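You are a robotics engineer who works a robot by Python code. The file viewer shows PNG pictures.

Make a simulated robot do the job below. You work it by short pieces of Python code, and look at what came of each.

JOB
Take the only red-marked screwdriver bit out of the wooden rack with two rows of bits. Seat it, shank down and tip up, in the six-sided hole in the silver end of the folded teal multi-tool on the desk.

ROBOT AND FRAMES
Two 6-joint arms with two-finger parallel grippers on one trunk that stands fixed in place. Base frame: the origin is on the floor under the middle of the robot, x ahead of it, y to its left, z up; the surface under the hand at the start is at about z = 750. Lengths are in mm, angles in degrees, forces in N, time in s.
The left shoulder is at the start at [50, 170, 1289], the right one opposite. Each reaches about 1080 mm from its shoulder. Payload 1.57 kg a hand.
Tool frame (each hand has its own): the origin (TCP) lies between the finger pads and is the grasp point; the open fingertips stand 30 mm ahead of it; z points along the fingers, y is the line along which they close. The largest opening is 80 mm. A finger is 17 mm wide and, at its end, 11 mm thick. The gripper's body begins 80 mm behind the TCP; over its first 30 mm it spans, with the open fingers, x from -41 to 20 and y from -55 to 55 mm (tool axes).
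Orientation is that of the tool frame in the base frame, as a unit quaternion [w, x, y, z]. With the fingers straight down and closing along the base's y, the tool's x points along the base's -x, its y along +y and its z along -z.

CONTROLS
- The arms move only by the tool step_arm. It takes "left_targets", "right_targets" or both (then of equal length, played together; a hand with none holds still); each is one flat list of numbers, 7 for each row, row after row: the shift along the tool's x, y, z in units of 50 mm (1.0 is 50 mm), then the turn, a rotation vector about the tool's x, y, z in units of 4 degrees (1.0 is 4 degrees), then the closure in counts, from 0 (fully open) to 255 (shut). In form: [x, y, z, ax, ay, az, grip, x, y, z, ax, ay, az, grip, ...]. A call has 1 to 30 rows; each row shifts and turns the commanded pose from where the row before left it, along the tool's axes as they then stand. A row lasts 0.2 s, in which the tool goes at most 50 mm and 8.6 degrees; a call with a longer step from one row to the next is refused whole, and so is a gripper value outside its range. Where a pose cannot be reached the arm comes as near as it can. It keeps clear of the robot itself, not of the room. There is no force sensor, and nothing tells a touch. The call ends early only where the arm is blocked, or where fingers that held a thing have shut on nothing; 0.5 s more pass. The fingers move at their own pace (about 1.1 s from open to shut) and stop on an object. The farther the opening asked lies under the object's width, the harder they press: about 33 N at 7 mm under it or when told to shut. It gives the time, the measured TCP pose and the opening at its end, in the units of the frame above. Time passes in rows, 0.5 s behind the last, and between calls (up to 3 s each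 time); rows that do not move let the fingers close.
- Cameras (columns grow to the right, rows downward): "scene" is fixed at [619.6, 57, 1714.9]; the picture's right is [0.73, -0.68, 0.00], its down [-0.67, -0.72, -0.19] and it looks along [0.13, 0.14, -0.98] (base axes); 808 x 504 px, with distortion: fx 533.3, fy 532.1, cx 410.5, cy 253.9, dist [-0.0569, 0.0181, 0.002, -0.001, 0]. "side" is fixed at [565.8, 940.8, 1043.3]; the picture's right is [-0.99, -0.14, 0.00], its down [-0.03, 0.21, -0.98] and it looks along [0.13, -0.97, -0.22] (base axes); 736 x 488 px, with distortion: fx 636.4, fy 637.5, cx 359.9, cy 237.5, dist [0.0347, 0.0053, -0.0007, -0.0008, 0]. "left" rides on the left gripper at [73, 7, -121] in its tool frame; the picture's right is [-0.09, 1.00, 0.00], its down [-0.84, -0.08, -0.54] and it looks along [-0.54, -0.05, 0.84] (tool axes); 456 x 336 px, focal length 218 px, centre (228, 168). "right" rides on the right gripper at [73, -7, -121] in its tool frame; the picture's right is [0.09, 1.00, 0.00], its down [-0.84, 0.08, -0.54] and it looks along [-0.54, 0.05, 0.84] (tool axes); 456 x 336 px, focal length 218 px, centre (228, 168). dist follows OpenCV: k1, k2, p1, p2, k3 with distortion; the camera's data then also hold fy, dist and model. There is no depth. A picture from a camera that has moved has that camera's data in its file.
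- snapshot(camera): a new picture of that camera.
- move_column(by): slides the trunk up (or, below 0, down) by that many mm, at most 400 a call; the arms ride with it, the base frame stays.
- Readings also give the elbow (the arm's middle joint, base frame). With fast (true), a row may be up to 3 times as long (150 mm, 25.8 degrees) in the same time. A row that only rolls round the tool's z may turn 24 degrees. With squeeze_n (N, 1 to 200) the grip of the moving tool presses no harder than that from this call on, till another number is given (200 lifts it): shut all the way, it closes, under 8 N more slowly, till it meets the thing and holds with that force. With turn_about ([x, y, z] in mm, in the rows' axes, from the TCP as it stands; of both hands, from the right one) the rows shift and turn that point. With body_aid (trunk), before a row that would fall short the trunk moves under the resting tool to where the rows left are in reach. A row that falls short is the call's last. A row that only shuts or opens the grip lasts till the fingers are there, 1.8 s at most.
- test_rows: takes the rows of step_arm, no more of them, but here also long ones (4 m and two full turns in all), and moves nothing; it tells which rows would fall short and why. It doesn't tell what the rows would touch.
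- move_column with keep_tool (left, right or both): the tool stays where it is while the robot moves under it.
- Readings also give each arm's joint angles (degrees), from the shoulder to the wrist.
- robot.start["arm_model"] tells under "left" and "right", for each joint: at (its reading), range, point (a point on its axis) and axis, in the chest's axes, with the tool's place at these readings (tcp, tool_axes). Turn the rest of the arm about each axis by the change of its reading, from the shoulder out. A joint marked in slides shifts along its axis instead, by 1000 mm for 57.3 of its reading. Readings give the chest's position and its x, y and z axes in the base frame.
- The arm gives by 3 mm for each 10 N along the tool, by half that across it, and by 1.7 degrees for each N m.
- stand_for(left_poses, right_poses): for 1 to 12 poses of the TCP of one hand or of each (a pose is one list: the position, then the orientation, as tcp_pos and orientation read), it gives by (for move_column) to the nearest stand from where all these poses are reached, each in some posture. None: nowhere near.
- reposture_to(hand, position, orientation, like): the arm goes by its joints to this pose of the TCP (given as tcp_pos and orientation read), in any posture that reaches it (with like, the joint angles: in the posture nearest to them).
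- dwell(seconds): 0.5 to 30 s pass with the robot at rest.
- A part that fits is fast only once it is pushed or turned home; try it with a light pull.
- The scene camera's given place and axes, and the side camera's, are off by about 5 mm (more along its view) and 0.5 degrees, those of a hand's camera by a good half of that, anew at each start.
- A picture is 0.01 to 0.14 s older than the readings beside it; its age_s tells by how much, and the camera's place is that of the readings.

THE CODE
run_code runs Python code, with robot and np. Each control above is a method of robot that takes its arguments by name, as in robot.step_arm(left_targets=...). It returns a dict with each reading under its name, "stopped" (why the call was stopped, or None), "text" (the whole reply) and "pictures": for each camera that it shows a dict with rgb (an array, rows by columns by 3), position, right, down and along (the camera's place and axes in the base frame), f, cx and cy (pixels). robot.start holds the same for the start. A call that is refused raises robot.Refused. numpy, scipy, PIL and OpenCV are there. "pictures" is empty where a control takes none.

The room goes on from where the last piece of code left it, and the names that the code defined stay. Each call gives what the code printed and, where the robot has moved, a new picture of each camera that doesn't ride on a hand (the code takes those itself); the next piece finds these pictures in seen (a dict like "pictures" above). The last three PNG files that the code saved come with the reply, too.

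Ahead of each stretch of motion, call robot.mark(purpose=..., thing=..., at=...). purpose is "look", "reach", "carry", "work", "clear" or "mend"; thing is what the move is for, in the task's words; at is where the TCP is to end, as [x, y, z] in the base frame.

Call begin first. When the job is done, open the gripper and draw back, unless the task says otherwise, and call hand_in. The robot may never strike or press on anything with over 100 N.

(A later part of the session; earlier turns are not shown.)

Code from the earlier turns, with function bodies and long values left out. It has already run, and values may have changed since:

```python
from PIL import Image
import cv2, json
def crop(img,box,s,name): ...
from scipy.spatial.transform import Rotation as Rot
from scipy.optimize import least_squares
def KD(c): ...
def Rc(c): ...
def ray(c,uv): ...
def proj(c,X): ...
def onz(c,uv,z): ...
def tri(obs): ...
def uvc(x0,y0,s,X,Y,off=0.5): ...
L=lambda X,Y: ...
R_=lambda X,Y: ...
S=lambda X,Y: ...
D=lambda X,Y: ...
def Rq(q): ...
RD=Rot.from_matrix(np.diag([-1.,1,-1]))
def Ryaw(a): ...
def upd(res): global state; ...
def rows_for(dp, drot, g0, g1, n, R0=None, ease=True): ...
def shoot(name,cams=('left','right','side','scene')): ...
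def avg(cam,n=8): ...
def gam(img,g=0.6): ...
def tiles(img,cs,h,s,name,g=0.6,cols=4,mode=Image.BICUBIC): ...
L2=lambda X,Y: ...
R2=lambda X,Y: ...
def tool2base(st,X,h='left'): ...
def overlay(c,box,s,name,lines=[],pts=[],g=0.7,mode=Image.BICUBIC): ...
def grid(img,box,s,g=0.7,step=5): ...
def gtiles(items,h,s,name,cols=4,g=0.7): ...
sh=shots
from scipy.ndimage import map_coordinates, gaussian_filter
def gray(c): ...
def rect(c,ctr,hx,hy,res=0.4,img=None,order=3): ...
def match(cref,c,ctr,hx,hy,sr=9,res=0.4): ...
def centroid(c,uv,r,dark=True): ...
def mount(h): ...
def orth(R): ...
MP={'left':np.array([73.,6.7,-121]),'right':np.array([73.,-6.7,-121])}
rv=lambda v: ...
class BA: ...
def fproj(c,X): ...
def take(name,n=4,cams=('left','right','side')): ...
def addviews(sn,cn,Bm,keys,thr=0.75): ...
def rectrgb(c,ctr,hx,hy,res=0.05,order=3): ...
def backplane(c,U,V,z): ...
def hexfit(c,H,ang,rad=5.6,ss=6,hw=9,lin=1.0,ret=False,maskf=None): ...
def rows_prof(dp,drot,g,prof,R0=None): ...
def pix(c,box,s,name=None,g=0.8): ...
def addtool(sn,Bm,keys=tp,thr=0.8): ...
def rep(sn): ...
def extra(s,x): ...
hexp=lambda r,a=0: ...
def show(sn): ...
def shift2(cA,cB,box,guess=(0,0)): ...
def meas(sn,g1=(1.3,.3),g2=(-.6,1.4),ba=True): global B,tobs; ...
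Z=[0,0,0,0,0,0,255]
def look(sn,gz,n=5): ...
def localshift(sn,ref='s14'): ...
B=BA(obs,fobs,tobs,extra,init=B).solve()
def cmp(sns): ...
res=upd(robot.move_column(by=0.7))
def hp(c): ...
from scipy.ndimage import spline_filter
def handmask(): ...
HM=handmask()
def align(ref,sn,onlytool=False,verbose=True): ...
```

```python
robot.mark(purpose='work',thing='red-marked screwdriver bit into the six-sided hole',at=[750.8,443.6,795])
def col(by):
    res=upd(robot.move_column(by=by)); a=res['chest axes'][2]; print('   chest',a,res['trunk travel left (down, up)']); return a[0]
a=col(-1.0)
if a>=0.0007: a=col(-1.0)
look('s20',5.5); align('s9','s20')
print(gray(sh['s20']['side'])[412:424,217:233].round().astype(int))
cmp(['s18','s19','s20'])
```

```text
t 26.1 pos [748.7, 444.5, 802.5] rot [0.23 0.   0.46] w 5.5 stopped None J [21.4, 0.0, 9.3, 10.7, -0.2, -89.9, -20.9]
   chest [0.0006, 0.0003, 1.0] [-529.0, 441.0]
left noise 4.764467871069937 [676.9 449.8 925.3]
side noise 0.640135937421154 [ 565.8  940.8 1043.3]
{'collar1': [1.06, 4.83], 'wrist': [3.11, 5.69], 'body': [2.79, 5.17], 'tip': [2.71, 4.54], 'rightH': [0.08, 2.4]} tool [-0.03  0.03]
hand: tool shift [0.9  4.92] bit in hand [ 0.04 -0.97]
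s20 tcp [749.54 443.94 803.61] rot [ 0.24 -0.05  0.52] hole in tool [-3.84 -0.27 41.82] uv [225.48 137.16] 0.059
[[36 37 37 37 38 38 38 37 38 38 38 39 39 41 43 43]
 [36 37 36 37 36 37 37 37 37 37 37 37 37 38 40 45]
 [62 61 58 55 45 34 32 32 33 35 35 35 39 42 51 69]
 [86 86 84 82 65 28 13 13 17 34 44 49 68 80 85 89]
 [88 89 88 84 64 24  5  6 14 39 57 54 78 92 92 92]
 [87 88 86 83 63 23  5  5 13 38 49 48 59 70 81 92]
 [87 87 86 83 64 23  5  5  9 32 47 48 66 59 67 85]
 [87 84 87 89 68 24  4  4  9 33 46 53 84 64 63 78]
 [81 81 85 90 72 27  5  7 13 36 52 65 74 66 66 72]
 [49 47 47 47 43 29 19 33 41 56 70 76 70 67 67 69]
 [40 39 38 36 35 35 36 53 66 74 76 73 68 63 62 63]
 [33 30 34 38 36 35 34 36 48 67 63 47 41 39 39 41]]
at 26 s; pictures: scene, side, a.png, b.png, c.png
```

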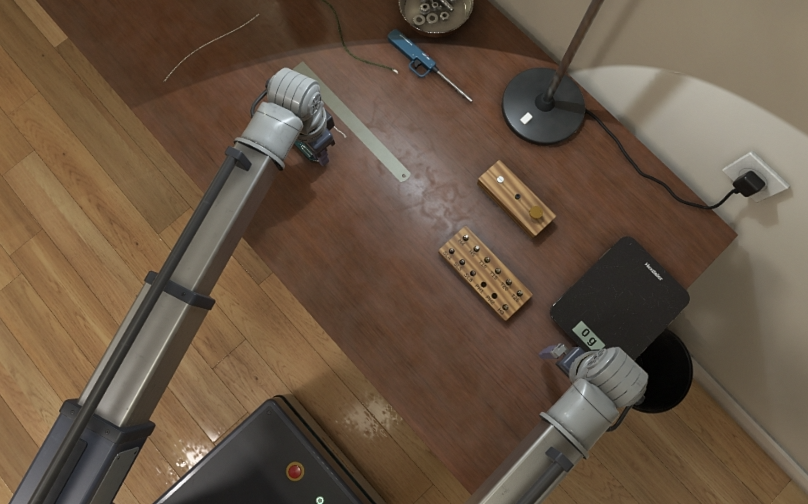

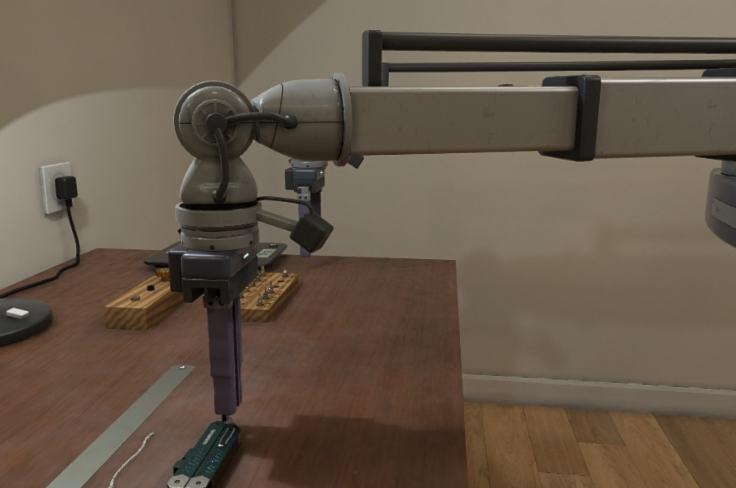

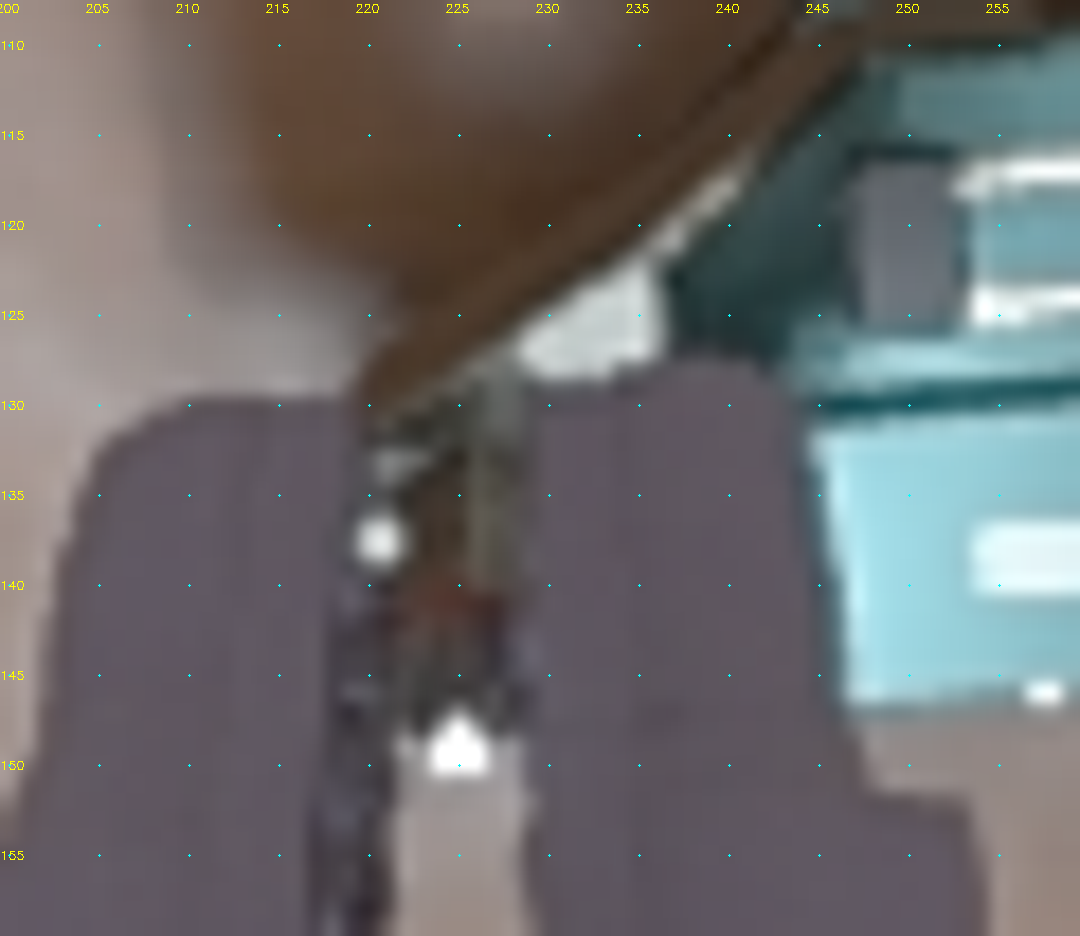

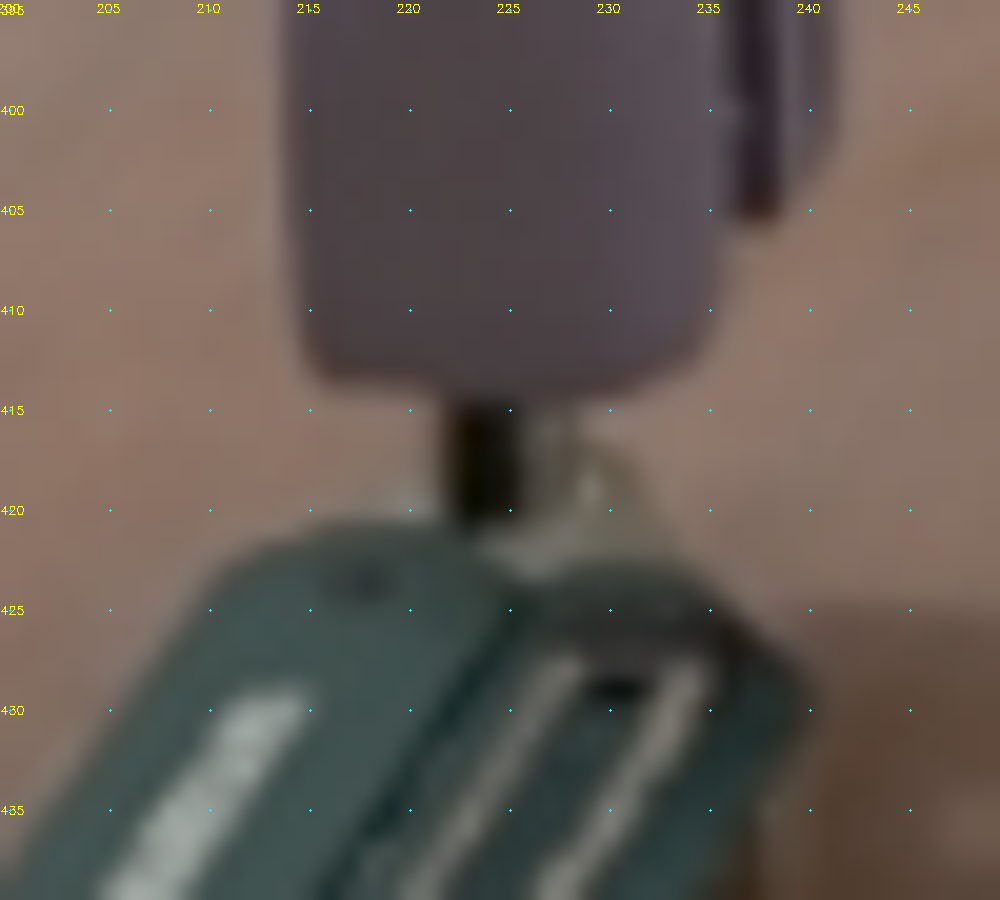

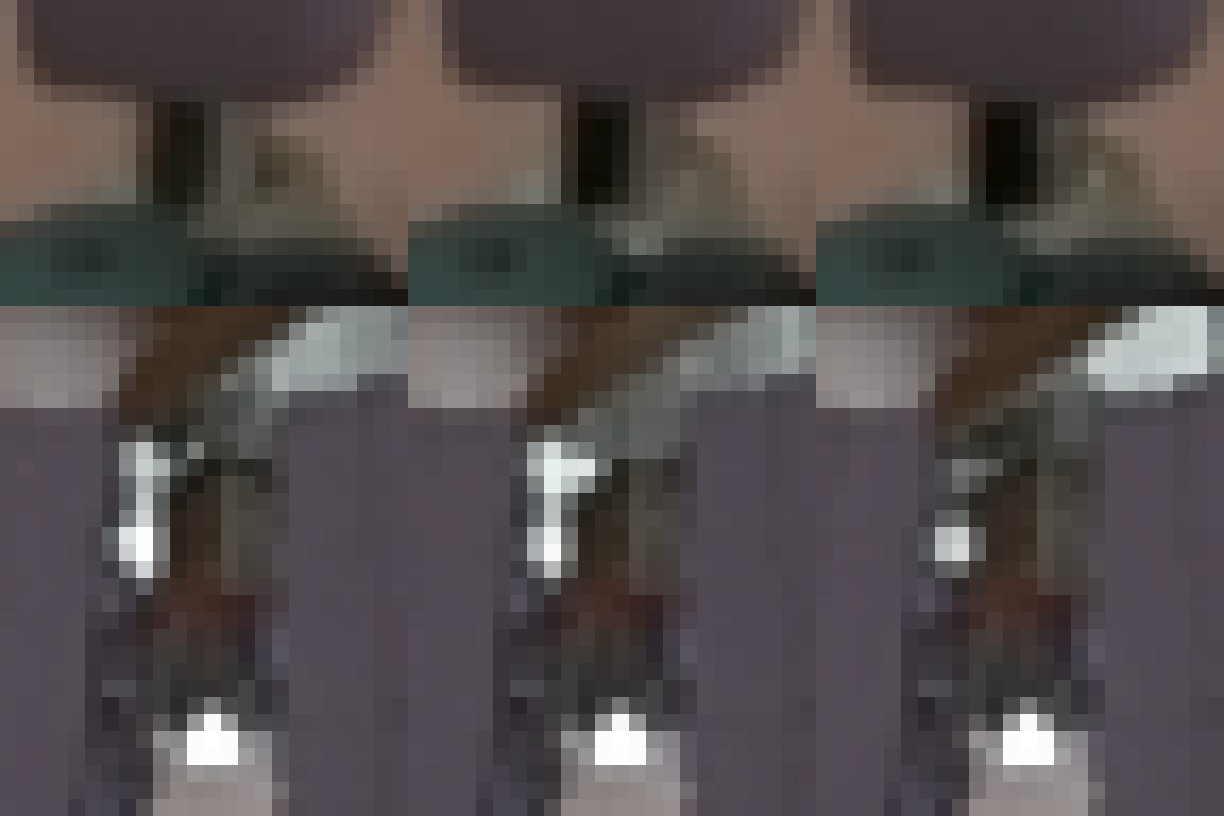

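```python
def dw(s=0.5):
    res=upd(robot.dwell(seconds=s)); a=res['chest axes'][2]; print('   chest',a,res['trunk travel left (down, up)']); return a[0]
dw()
look('s21',5.5); align('s9','s21')
print(gray(sh['s21']['side'])[412:424,217:233].round().astype(int))
cmp(['s18','s20','s21'])
```

```text
t 26.7 pos [748.8, 444.5, 802.4] rot [0.23 0.   0.46] w 5.5 stopped None J [21.4, 0.0, 9.3, 10.7, -0.2, -89.9, -20.9]
   chest [0.0006, 0.0003, 1.0] [-529.0, 441.0]
left noise 2.88351495705171 [676.9 449.8 925.2]
side noise 0.6399234662711769 [ 565.8  940.8 1043.3]
{'collar1': [1.0, 4.83], 'wrist': [3.12, 5.71], 'body': [2.74, 5.17], 'tip': [2.62, 4.59], 'rightH': [0.23, 2.39]} tool [-0.03  0.03]
hand: tool shift [0.95 4.84] bit in hand [ 0.03 -0.98]
s21 tcp [749.61 443.92 803.61] rot [ 0.26 -0.05  0.52] hole in tool [-3.77 -0.26 41.83] uv [225.49 137.07] 0.063
[[36 36 37 37 37 38 37 37 37 38 39 38 39 40 43 43]
 [36 37 37 36 36 37 37 37 37 37 37 37 38 38 41 45]
 [61 61 58 53 44 33 31 32 35 36 36 35 39 41 53 69]
 [85 86 85 81 61 26 12 13 20 35 42 45 69 80 84 90]
 [87 89 88 86 63 23  5  5 10 32 46 50 79 91 93 92]
 [87 88 85 82 59 21  5  5 11 34 47 47 61 71 82 91]
 [87 86 85 82 58 20  5  5 13 36 47 47 66 60 68 85]
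 [87 85 88 90 67 23  4  5 15 38 47 55 84 64 63 78]
 [81 82 87 94 74 29  7  8 18 43 53 64 74 66 66 72]
 [48 47 47 48 41 29 27 34 39 56 66 71 69 67 67 69]
 [40 38 38 36 34 33 36 52 66 75 77 74 67 63 62 62]
 [33 31 34 38 36 35 33 36 50 67 63 49 39 38 39 41]]
at 27 s; pictures: scene, side, a.png, b.png, c.png
```

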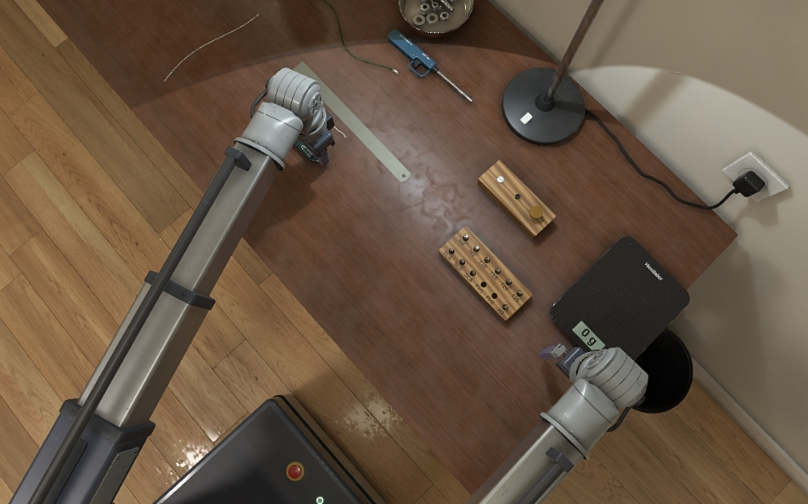

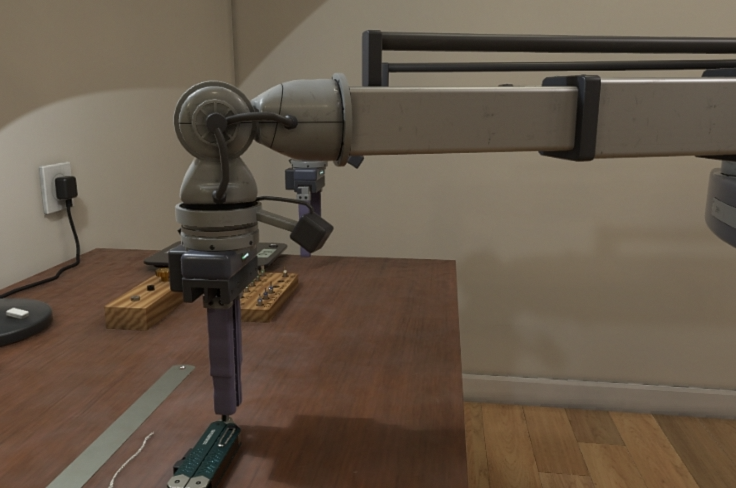

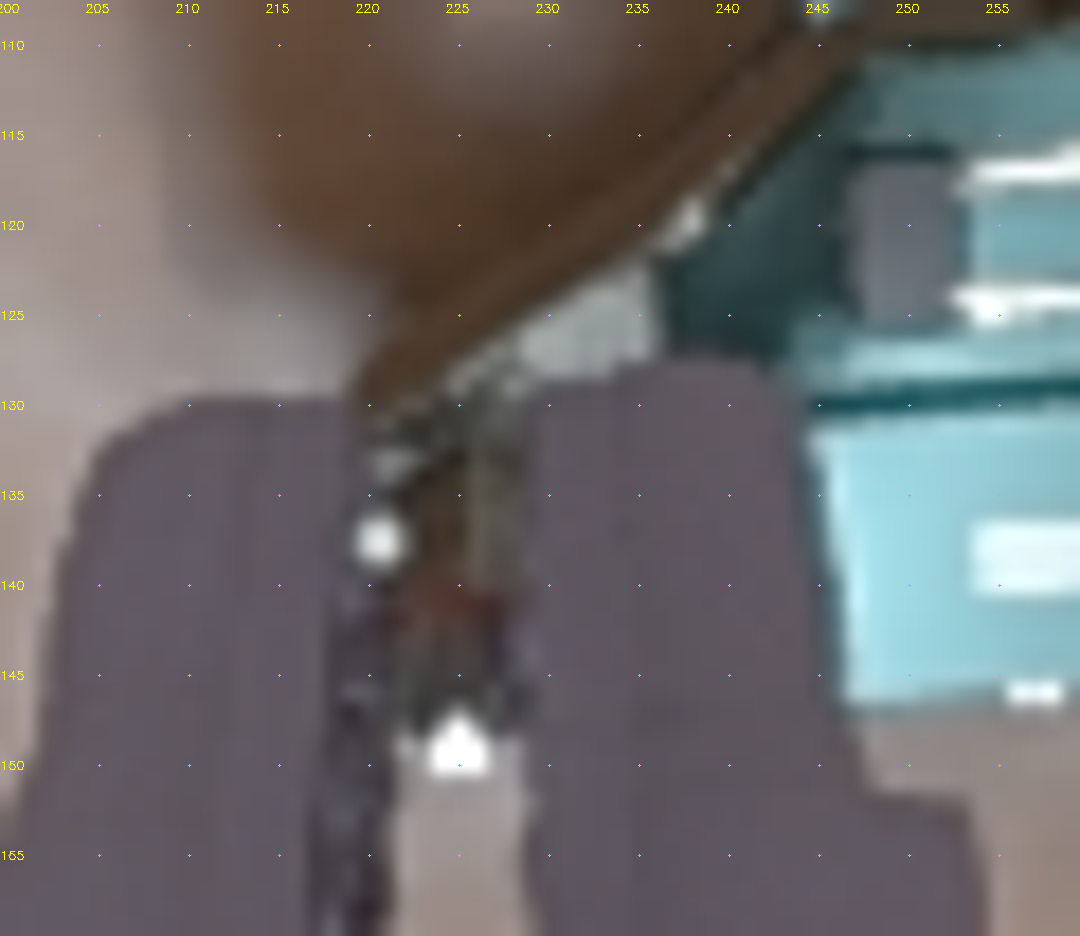

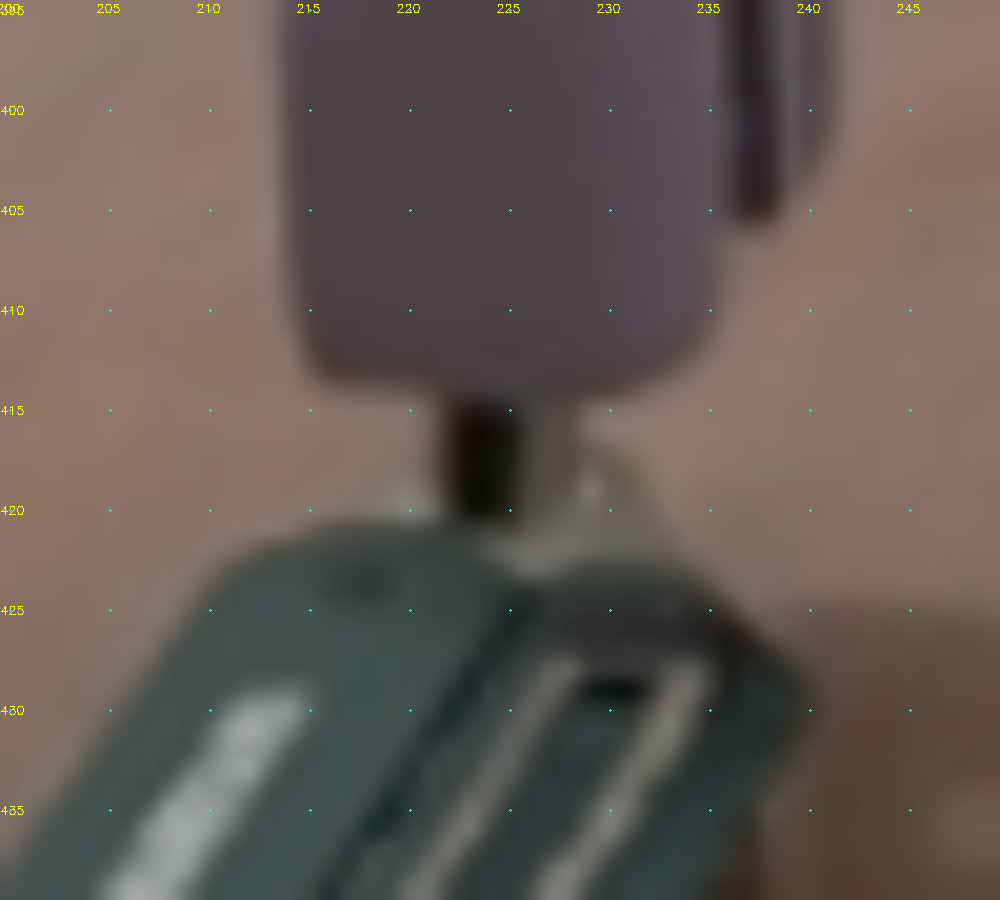

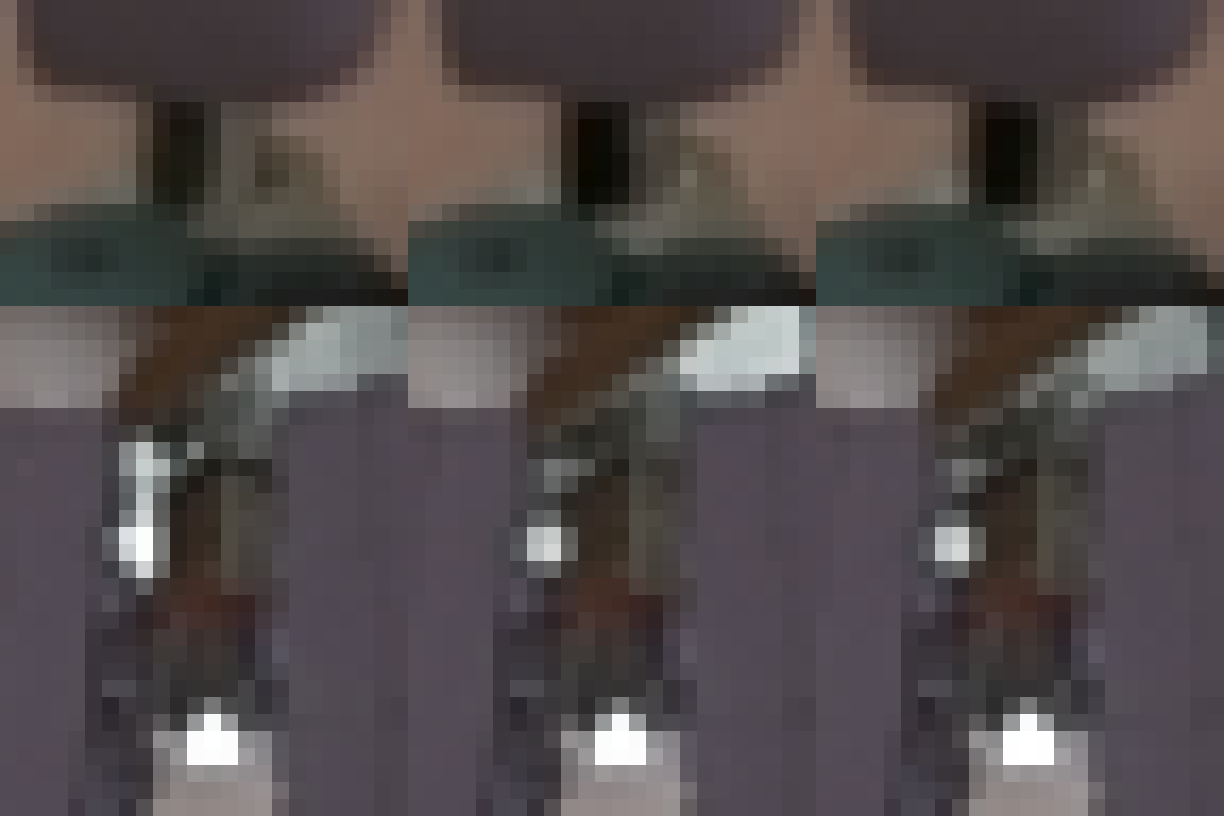

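```python
RAD=np.array([.932,.363,0]); TAN=np.array([-.363,.932,0])
def step(dp,drot=[0,0,0],n=3,nz=3,**kw):
    res=upd(robot.step_arm(left_targets=rows_prof(dp,drot,255,[1]*n)+Z*nz,**kw)); a=res['chest axes'][2]; print('   chest',a); return a[0]
step(-0.7*TAN+0.35*RAD)
look('s22',5.5); align('s9','s22')
print(gray(sh['s22']['side'])[412:424,217:233].round().astype(int))
cmp(['s18','s21','s22'])
```

```text
t 28.0 pos [748.7, 444.2, 802.2] rot [0.23 0.   0.46] w 5.5 stopped None J [21.3, 0.0, 9.3, 10.7, -0.2, -89.9, -20.8]
   chest [0.0008, 0.0004, 1.0]
left noise 1.975236404051196 [676.8 449.4 924.9]
side noise 0.6402437782508295 [ 565.8  940.8 1043.3]
{'collar1': [0.93, 5.04], 'wrist': [3.6, 6.04], 'body': [3.12, 5.38], 'tip': [2.8, 4.63], 'rightH': [0.11, 2.51]} tool [-0.03  0.02]
hand: tool shift [1.3  4.92] bit in hand [ 0.05 -0.99]
s22 tcp [749.56 443.62 803.35] rot [ 0.26 -0.1   0.51] hole in tool [-3.79  0.04 41.57] uv [225.86 137.2 ] 0.059
[[37 37 37 38 38 38 38 38 38 38 39 38 40 41 44 44]
 [37 36 36 36 37 37 38 38 38 37 37 37 38 39 40 43]
 [62 57 54 50 43 33 32 36 35 36 37 36 37 40 44 59]
 [85 85 84 81 67 29 13 14 18 36 50 50 61 75 80 86]
 [88 88 87 86 71 28  4  4 14 41 58 58 77 91 92 92]
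 [88 88 85 85 72 27  5  5 15 40 50 50 59 71 82 91]
 [87 86 88 89 71 26  4  5 14 38 48 48 64 59 66 84]
 [87 85 94 98 75 27  4  4 11 34 47 52 82 63 62 77]
 [81 82 89 97 77 30  4  5  8 33 48 52 71 64 64 72]
 [48 47 48 48 44 30 16 23 25 43 61 66 67 65 65 67]
 [40 39 38 36 36 36 36 44 50 55 65 68 63 61 61 62]
 [33 30 34 39 37 36 36 35 38 40 45 43 39 37 38 41]]
at 28 s; pictures: scene, side, a.png, b.png, c.png
```

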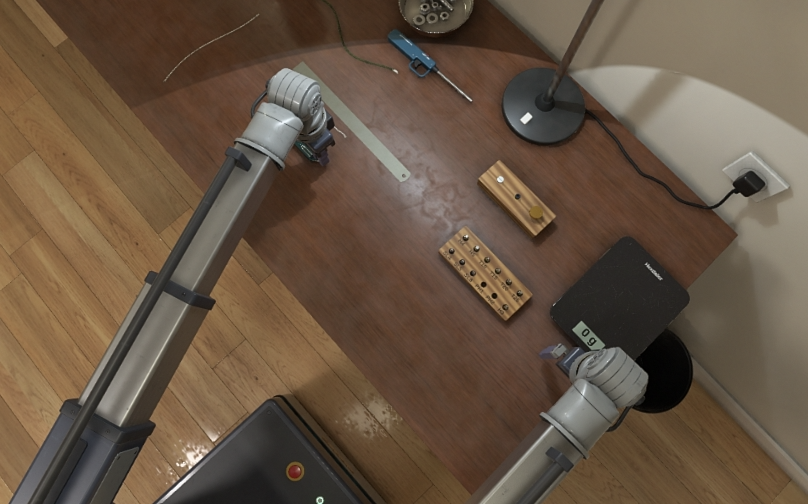

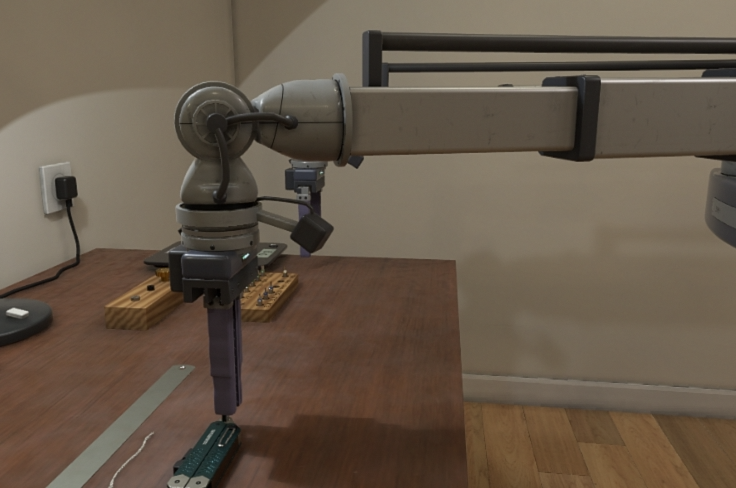

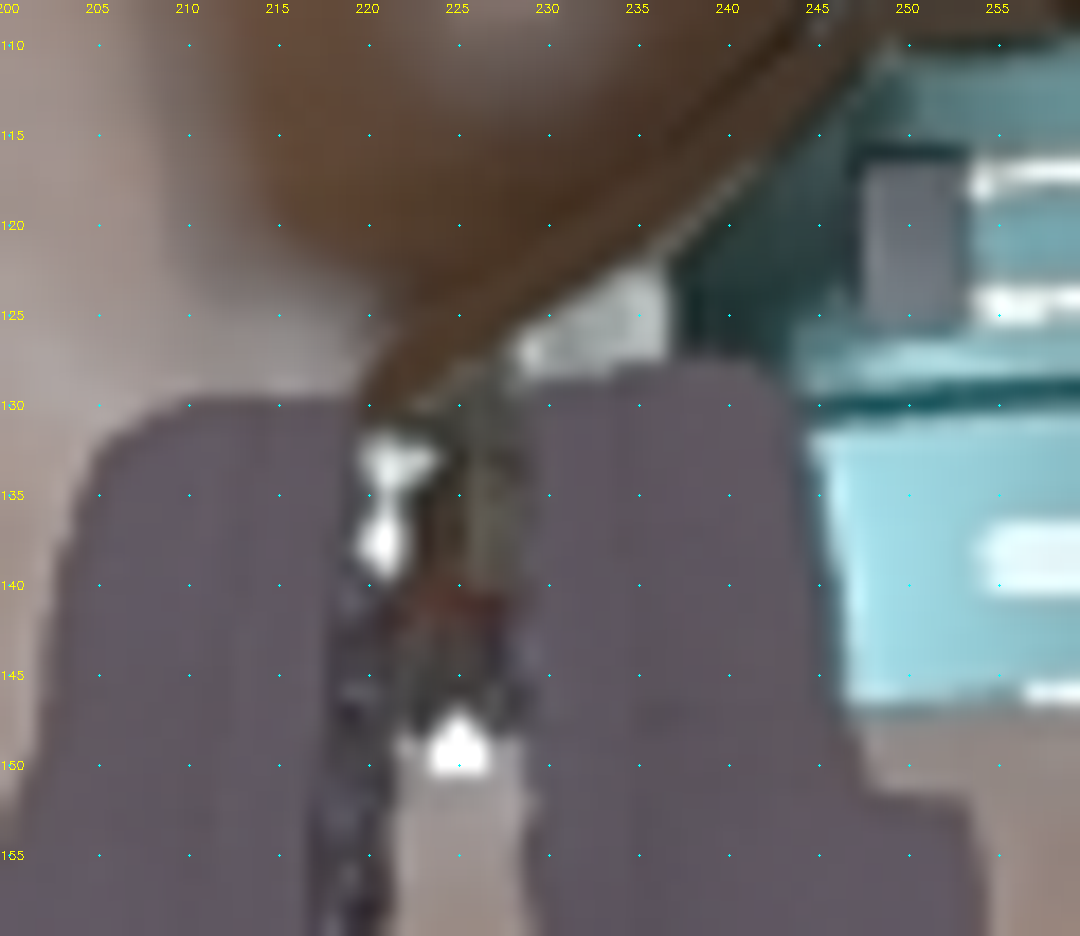

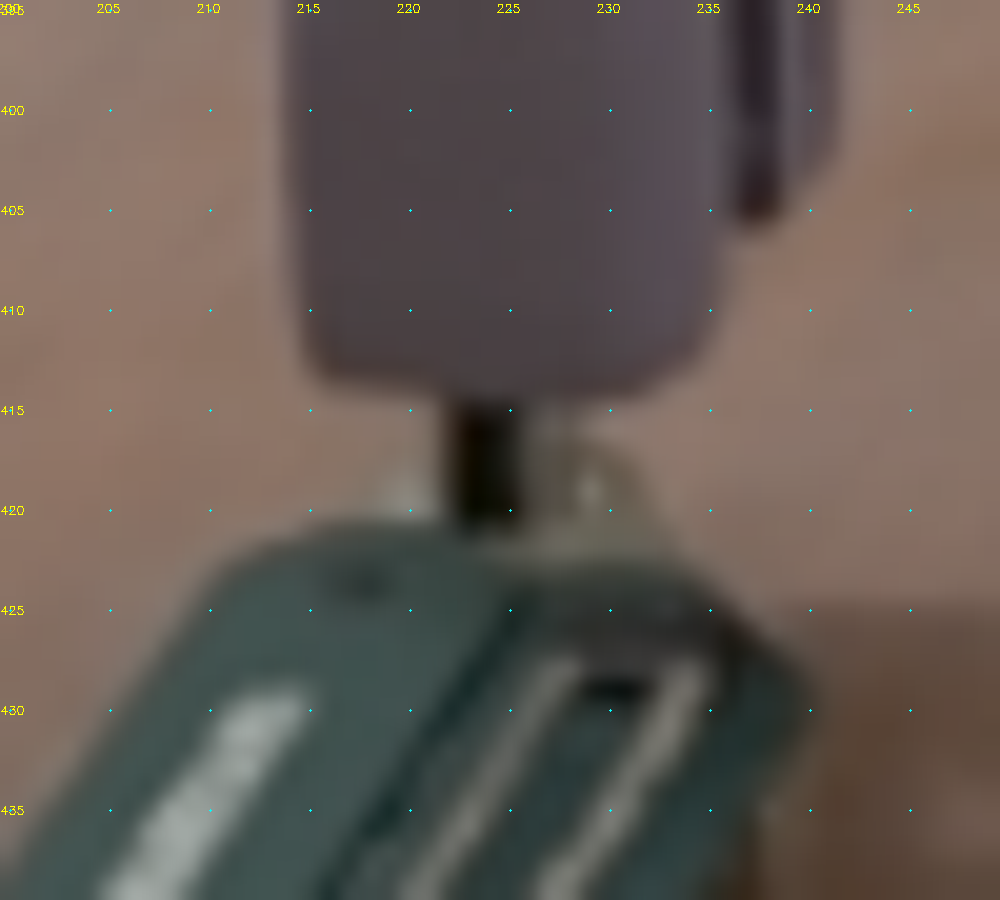

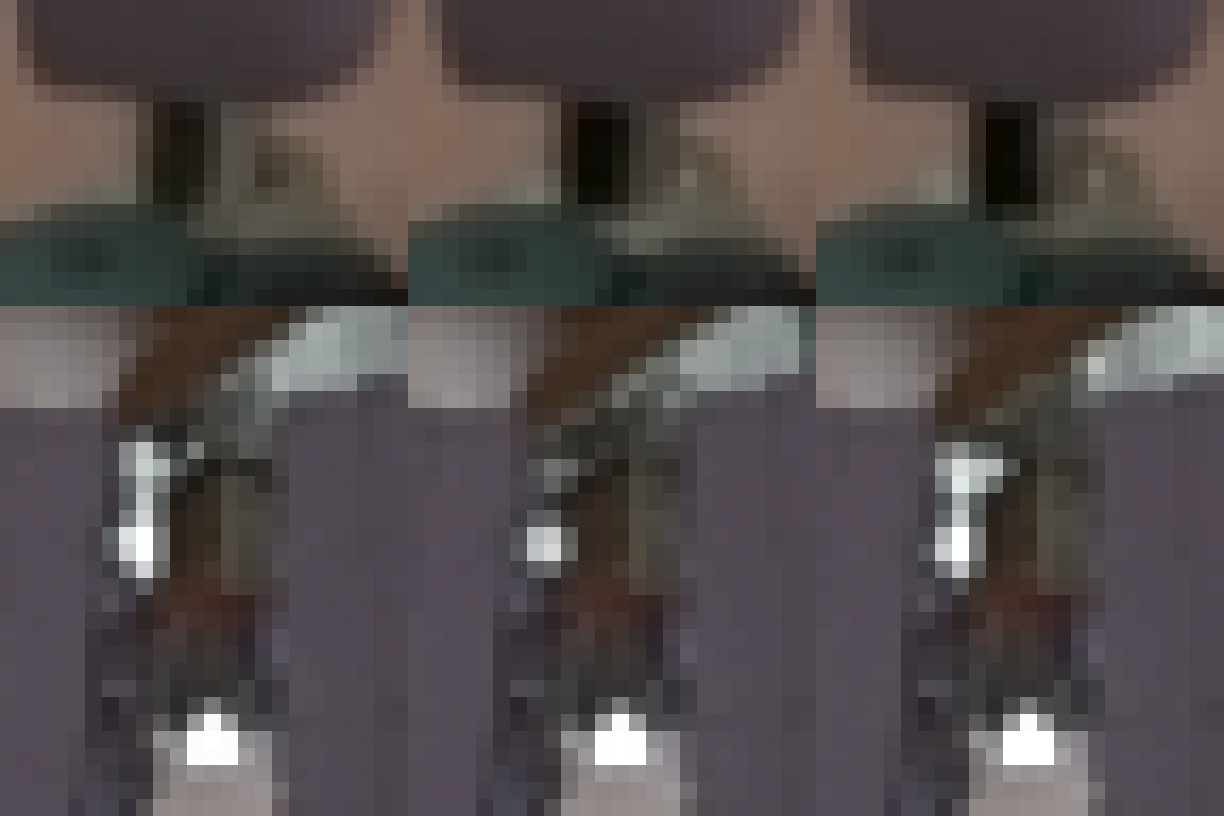

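```python
a=col(-1.2)
if a>=0.0007: a=col(-1.3)
look('s23',6.5); align('s9','s23')
print(gray(sh['s23']['side'])[412:424,217:233].round().astype(int))
cmp(['s21','s22','s23'])
```

```text
t 28.6 pos [748.7, 443.8, 801.3] rot [0.23 0.   0.46] w 5.5 stopped None J [21.3, 0.0, 9.3, 10.7, -0.2, -89.9, -20.8]
   chest [0.0009, 0.0005, 1.0] [-528.0, 442.0]
t 29.1 pos [749.5, 443.2, 799.8] rot [0.34 0.11 0.46] w 5.5 stopped None J [21.3, 0.0, 9.3, 10.7, -0.2, -89.8, -20.8]
   chest [0.0008, 0.0005, 1.0] [-527.0, 443.0]
left noise 4.3312310557006155 [676.2 448.6 922.9]
side noise 0.6399190157934261 [ 565.8  940.8 1043.3]
{'collar1': [0.54, 8.48], 'wrist': [4.3, 10.11], 'body': [3.6, 8.85], 'tip': [3.19, 7.51], 'rightH': [-0.21, 4.35]} tool [ 0.13 -0.16]
hand: tool shift [2.5  6.41] bit in hand [-0.02 -1.01]
s23 tcp [749.45 443.41 800.55] rot [ 0.32 -0.07  0.51] hole in tool [-3.93  0.22 38.77] uv [226.07 138.87] 0.059
[[40 39 40 40 41 41 41 41 40 40 41 41 42 43 44 46]
 [39 39 39 39 39 39 40 40 40 40 40 40 41 42 44 45]
 [38 38 38 38 38 38 38 38 38 39 38 39 40 42 43 44]
 [37 37 37 36 37 38 37 38 38 38 38 38 39 40 42 42]
 [34 35 35 36 36 37 37 37 38 37 37 37 37 39 39 40]
 [51 47 44 43 41 35 33 32 31 33 35 35 36 36 38 49]
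 [86 84 80 74 65 41 23 19 20 31 40 40 40 42 46 65]
 [86 84 83 81 70 40 17 14 16 34 47 47 49 53 52 60]
 [76 76 76 78 68 39 19 14 17 34 48 51 54 55 53 54]
 [44 43 40 38 33 27 30 28 28 40 53 57 57 56 54 52]
 [36 35 30 28 27 25 25 30 40 44 51 52 51 50 49 48]
 [28 27 26 29 29 28 24 23 26 31 35 33 26 27 28 28]]
at 29 s; pictures: scene, side, a.png, b.png, c.png
```

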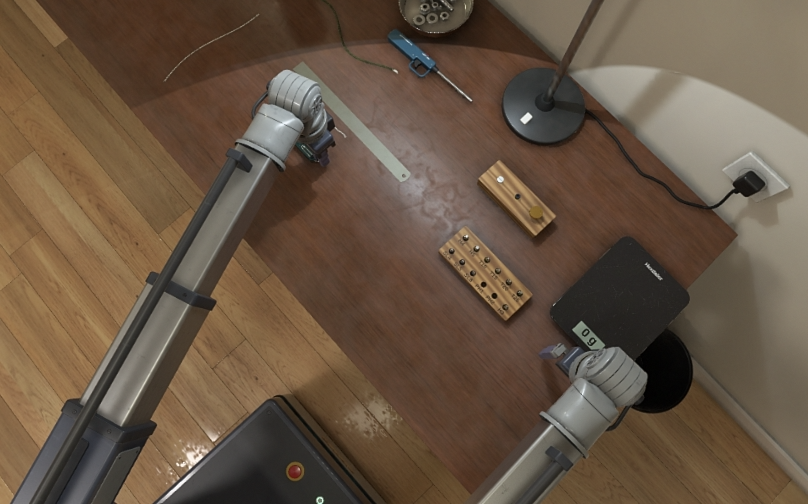

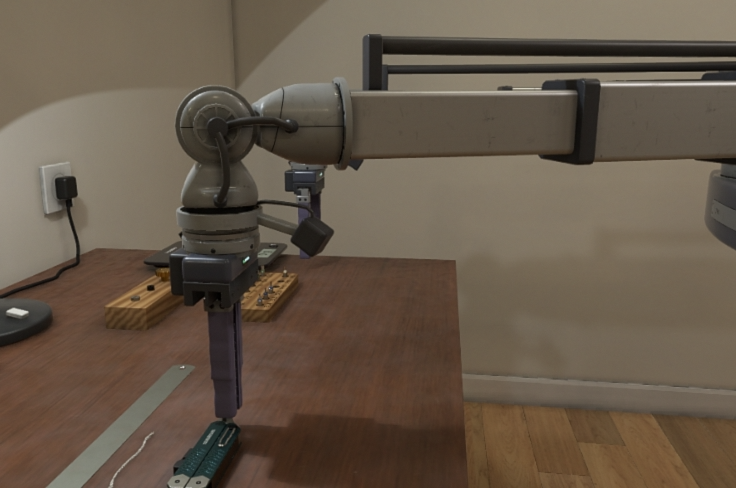

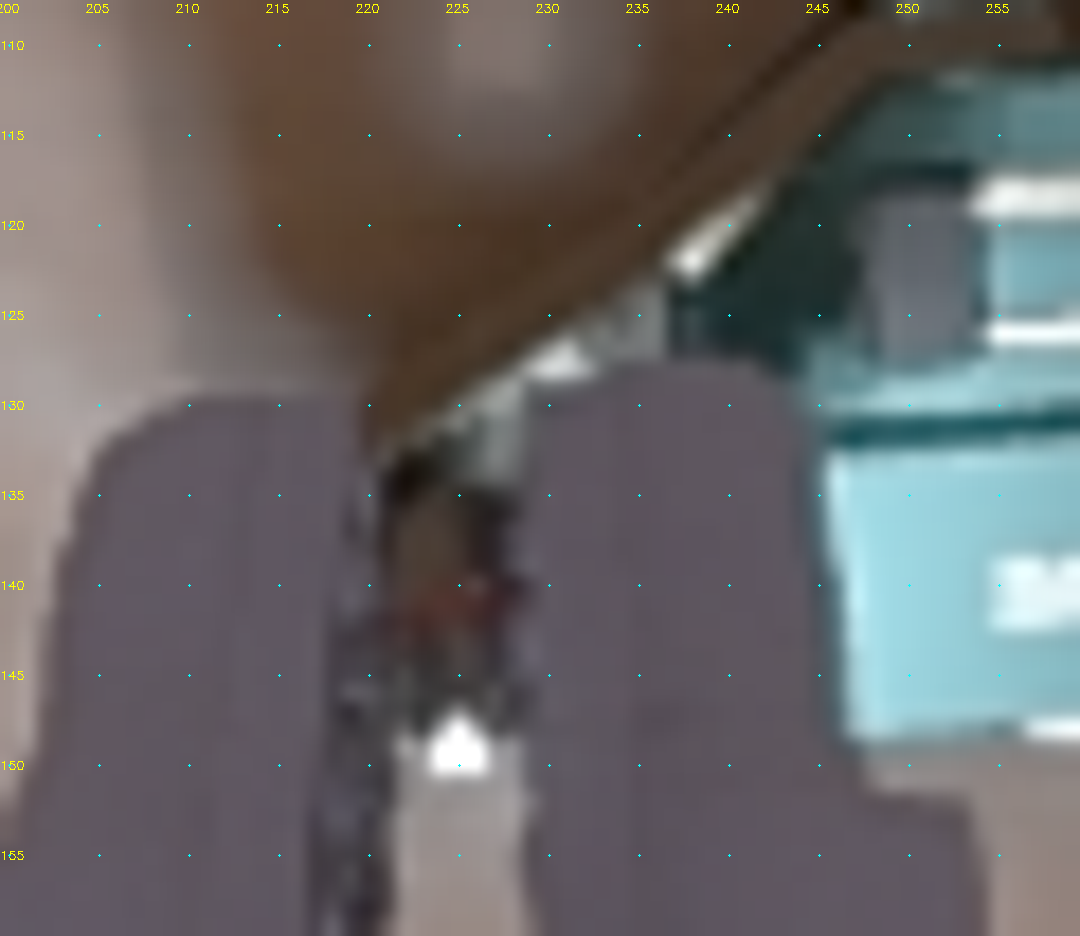

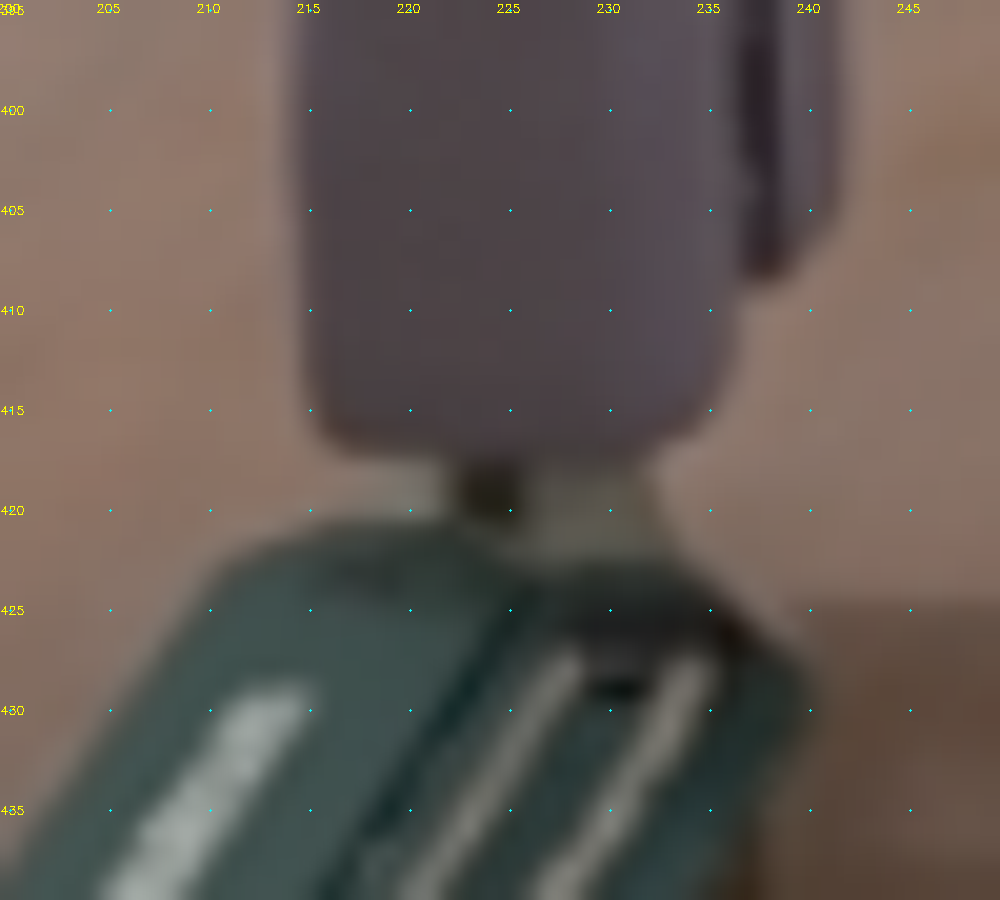

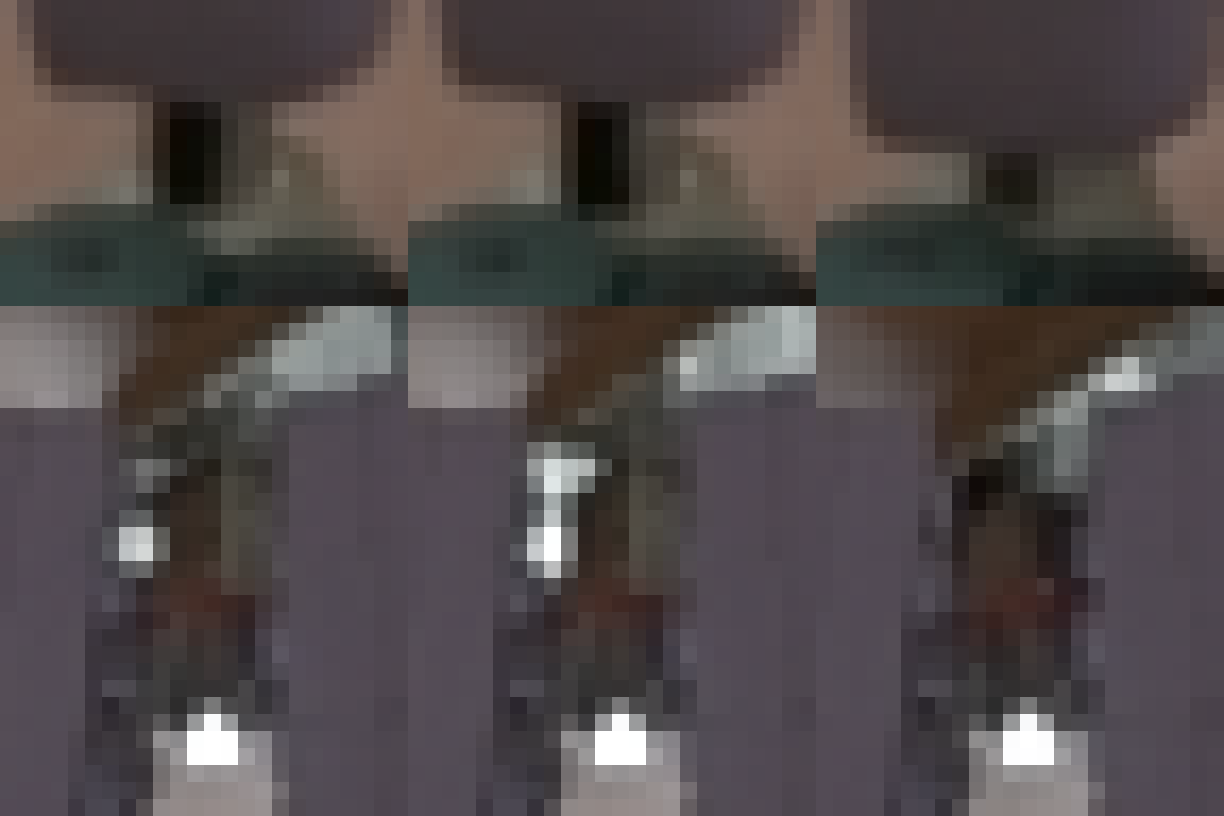

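```python
a=step([1.0,0.35,0],n=2,nz=1)
tot=0
for by in [1.5,1.3,1.1,1.0]:
    if a<0.0006: break
    a=col(-by); tot+=by
print(tot)
look('s24',7.3+tot); align('s9','s24')
cmp(['s22','s23','s24'])
```

```text
t 29.8 pos [749.8, 442.4, 799.9] rot [0.11 0.   0.57] w 5.5 stopped None J [21.3, 0.0, 9.3, 10.7, -0.1, -89.9, -20.8]
   chest [0.0008, 0.0004, 1.0]
t 30.4 pos [751.0, 444.2, 799.7] rot [0.11 0.   0.57] w 5.5 stopped None J [21.3, 0.0, 9.4, 10.8, -0.1, -89.9, -20.8]
   chest [0.0006, 0.0002, 1.0] [-525.0, 445.0]
t 30.9 pos [751.4, 443.4, 798.3] rot [ 0.23 -0.23  0.46] w 5.5 stopped None J [21.3, 0.0, 9.3, 10.7, -0.1, -89.7, -20.8]
   chest [0.0004, 0.0, 1.0] [-524.0, 446.0]
2.8
left noise 4.369514064625276 [677.4 448.5 920. ]
side noise 0.6404066910927853 [ 565.8  940.8 1043.3]
{'collar1': [0.37, 10.82], 'wrist': [3.98, 12.66], 'body': [3.01, 11.12], 'tip': [2.3, 9.24], 'rightH': [0.17, 5.62]} tool [-0.19 -0.29]
hand: tool shift [3.04 6.91] bit in hand [-0.03 -1.02]
s24 tcp [750.02 443.79 798.37] rot [ 0.14 -0.48  0.41] hole in tool [-3.09 -0.02 36.61] uv [225.63 139.13] 0.076
at 31 s; pictures: scene, side, a.png, b.png, c.png
```

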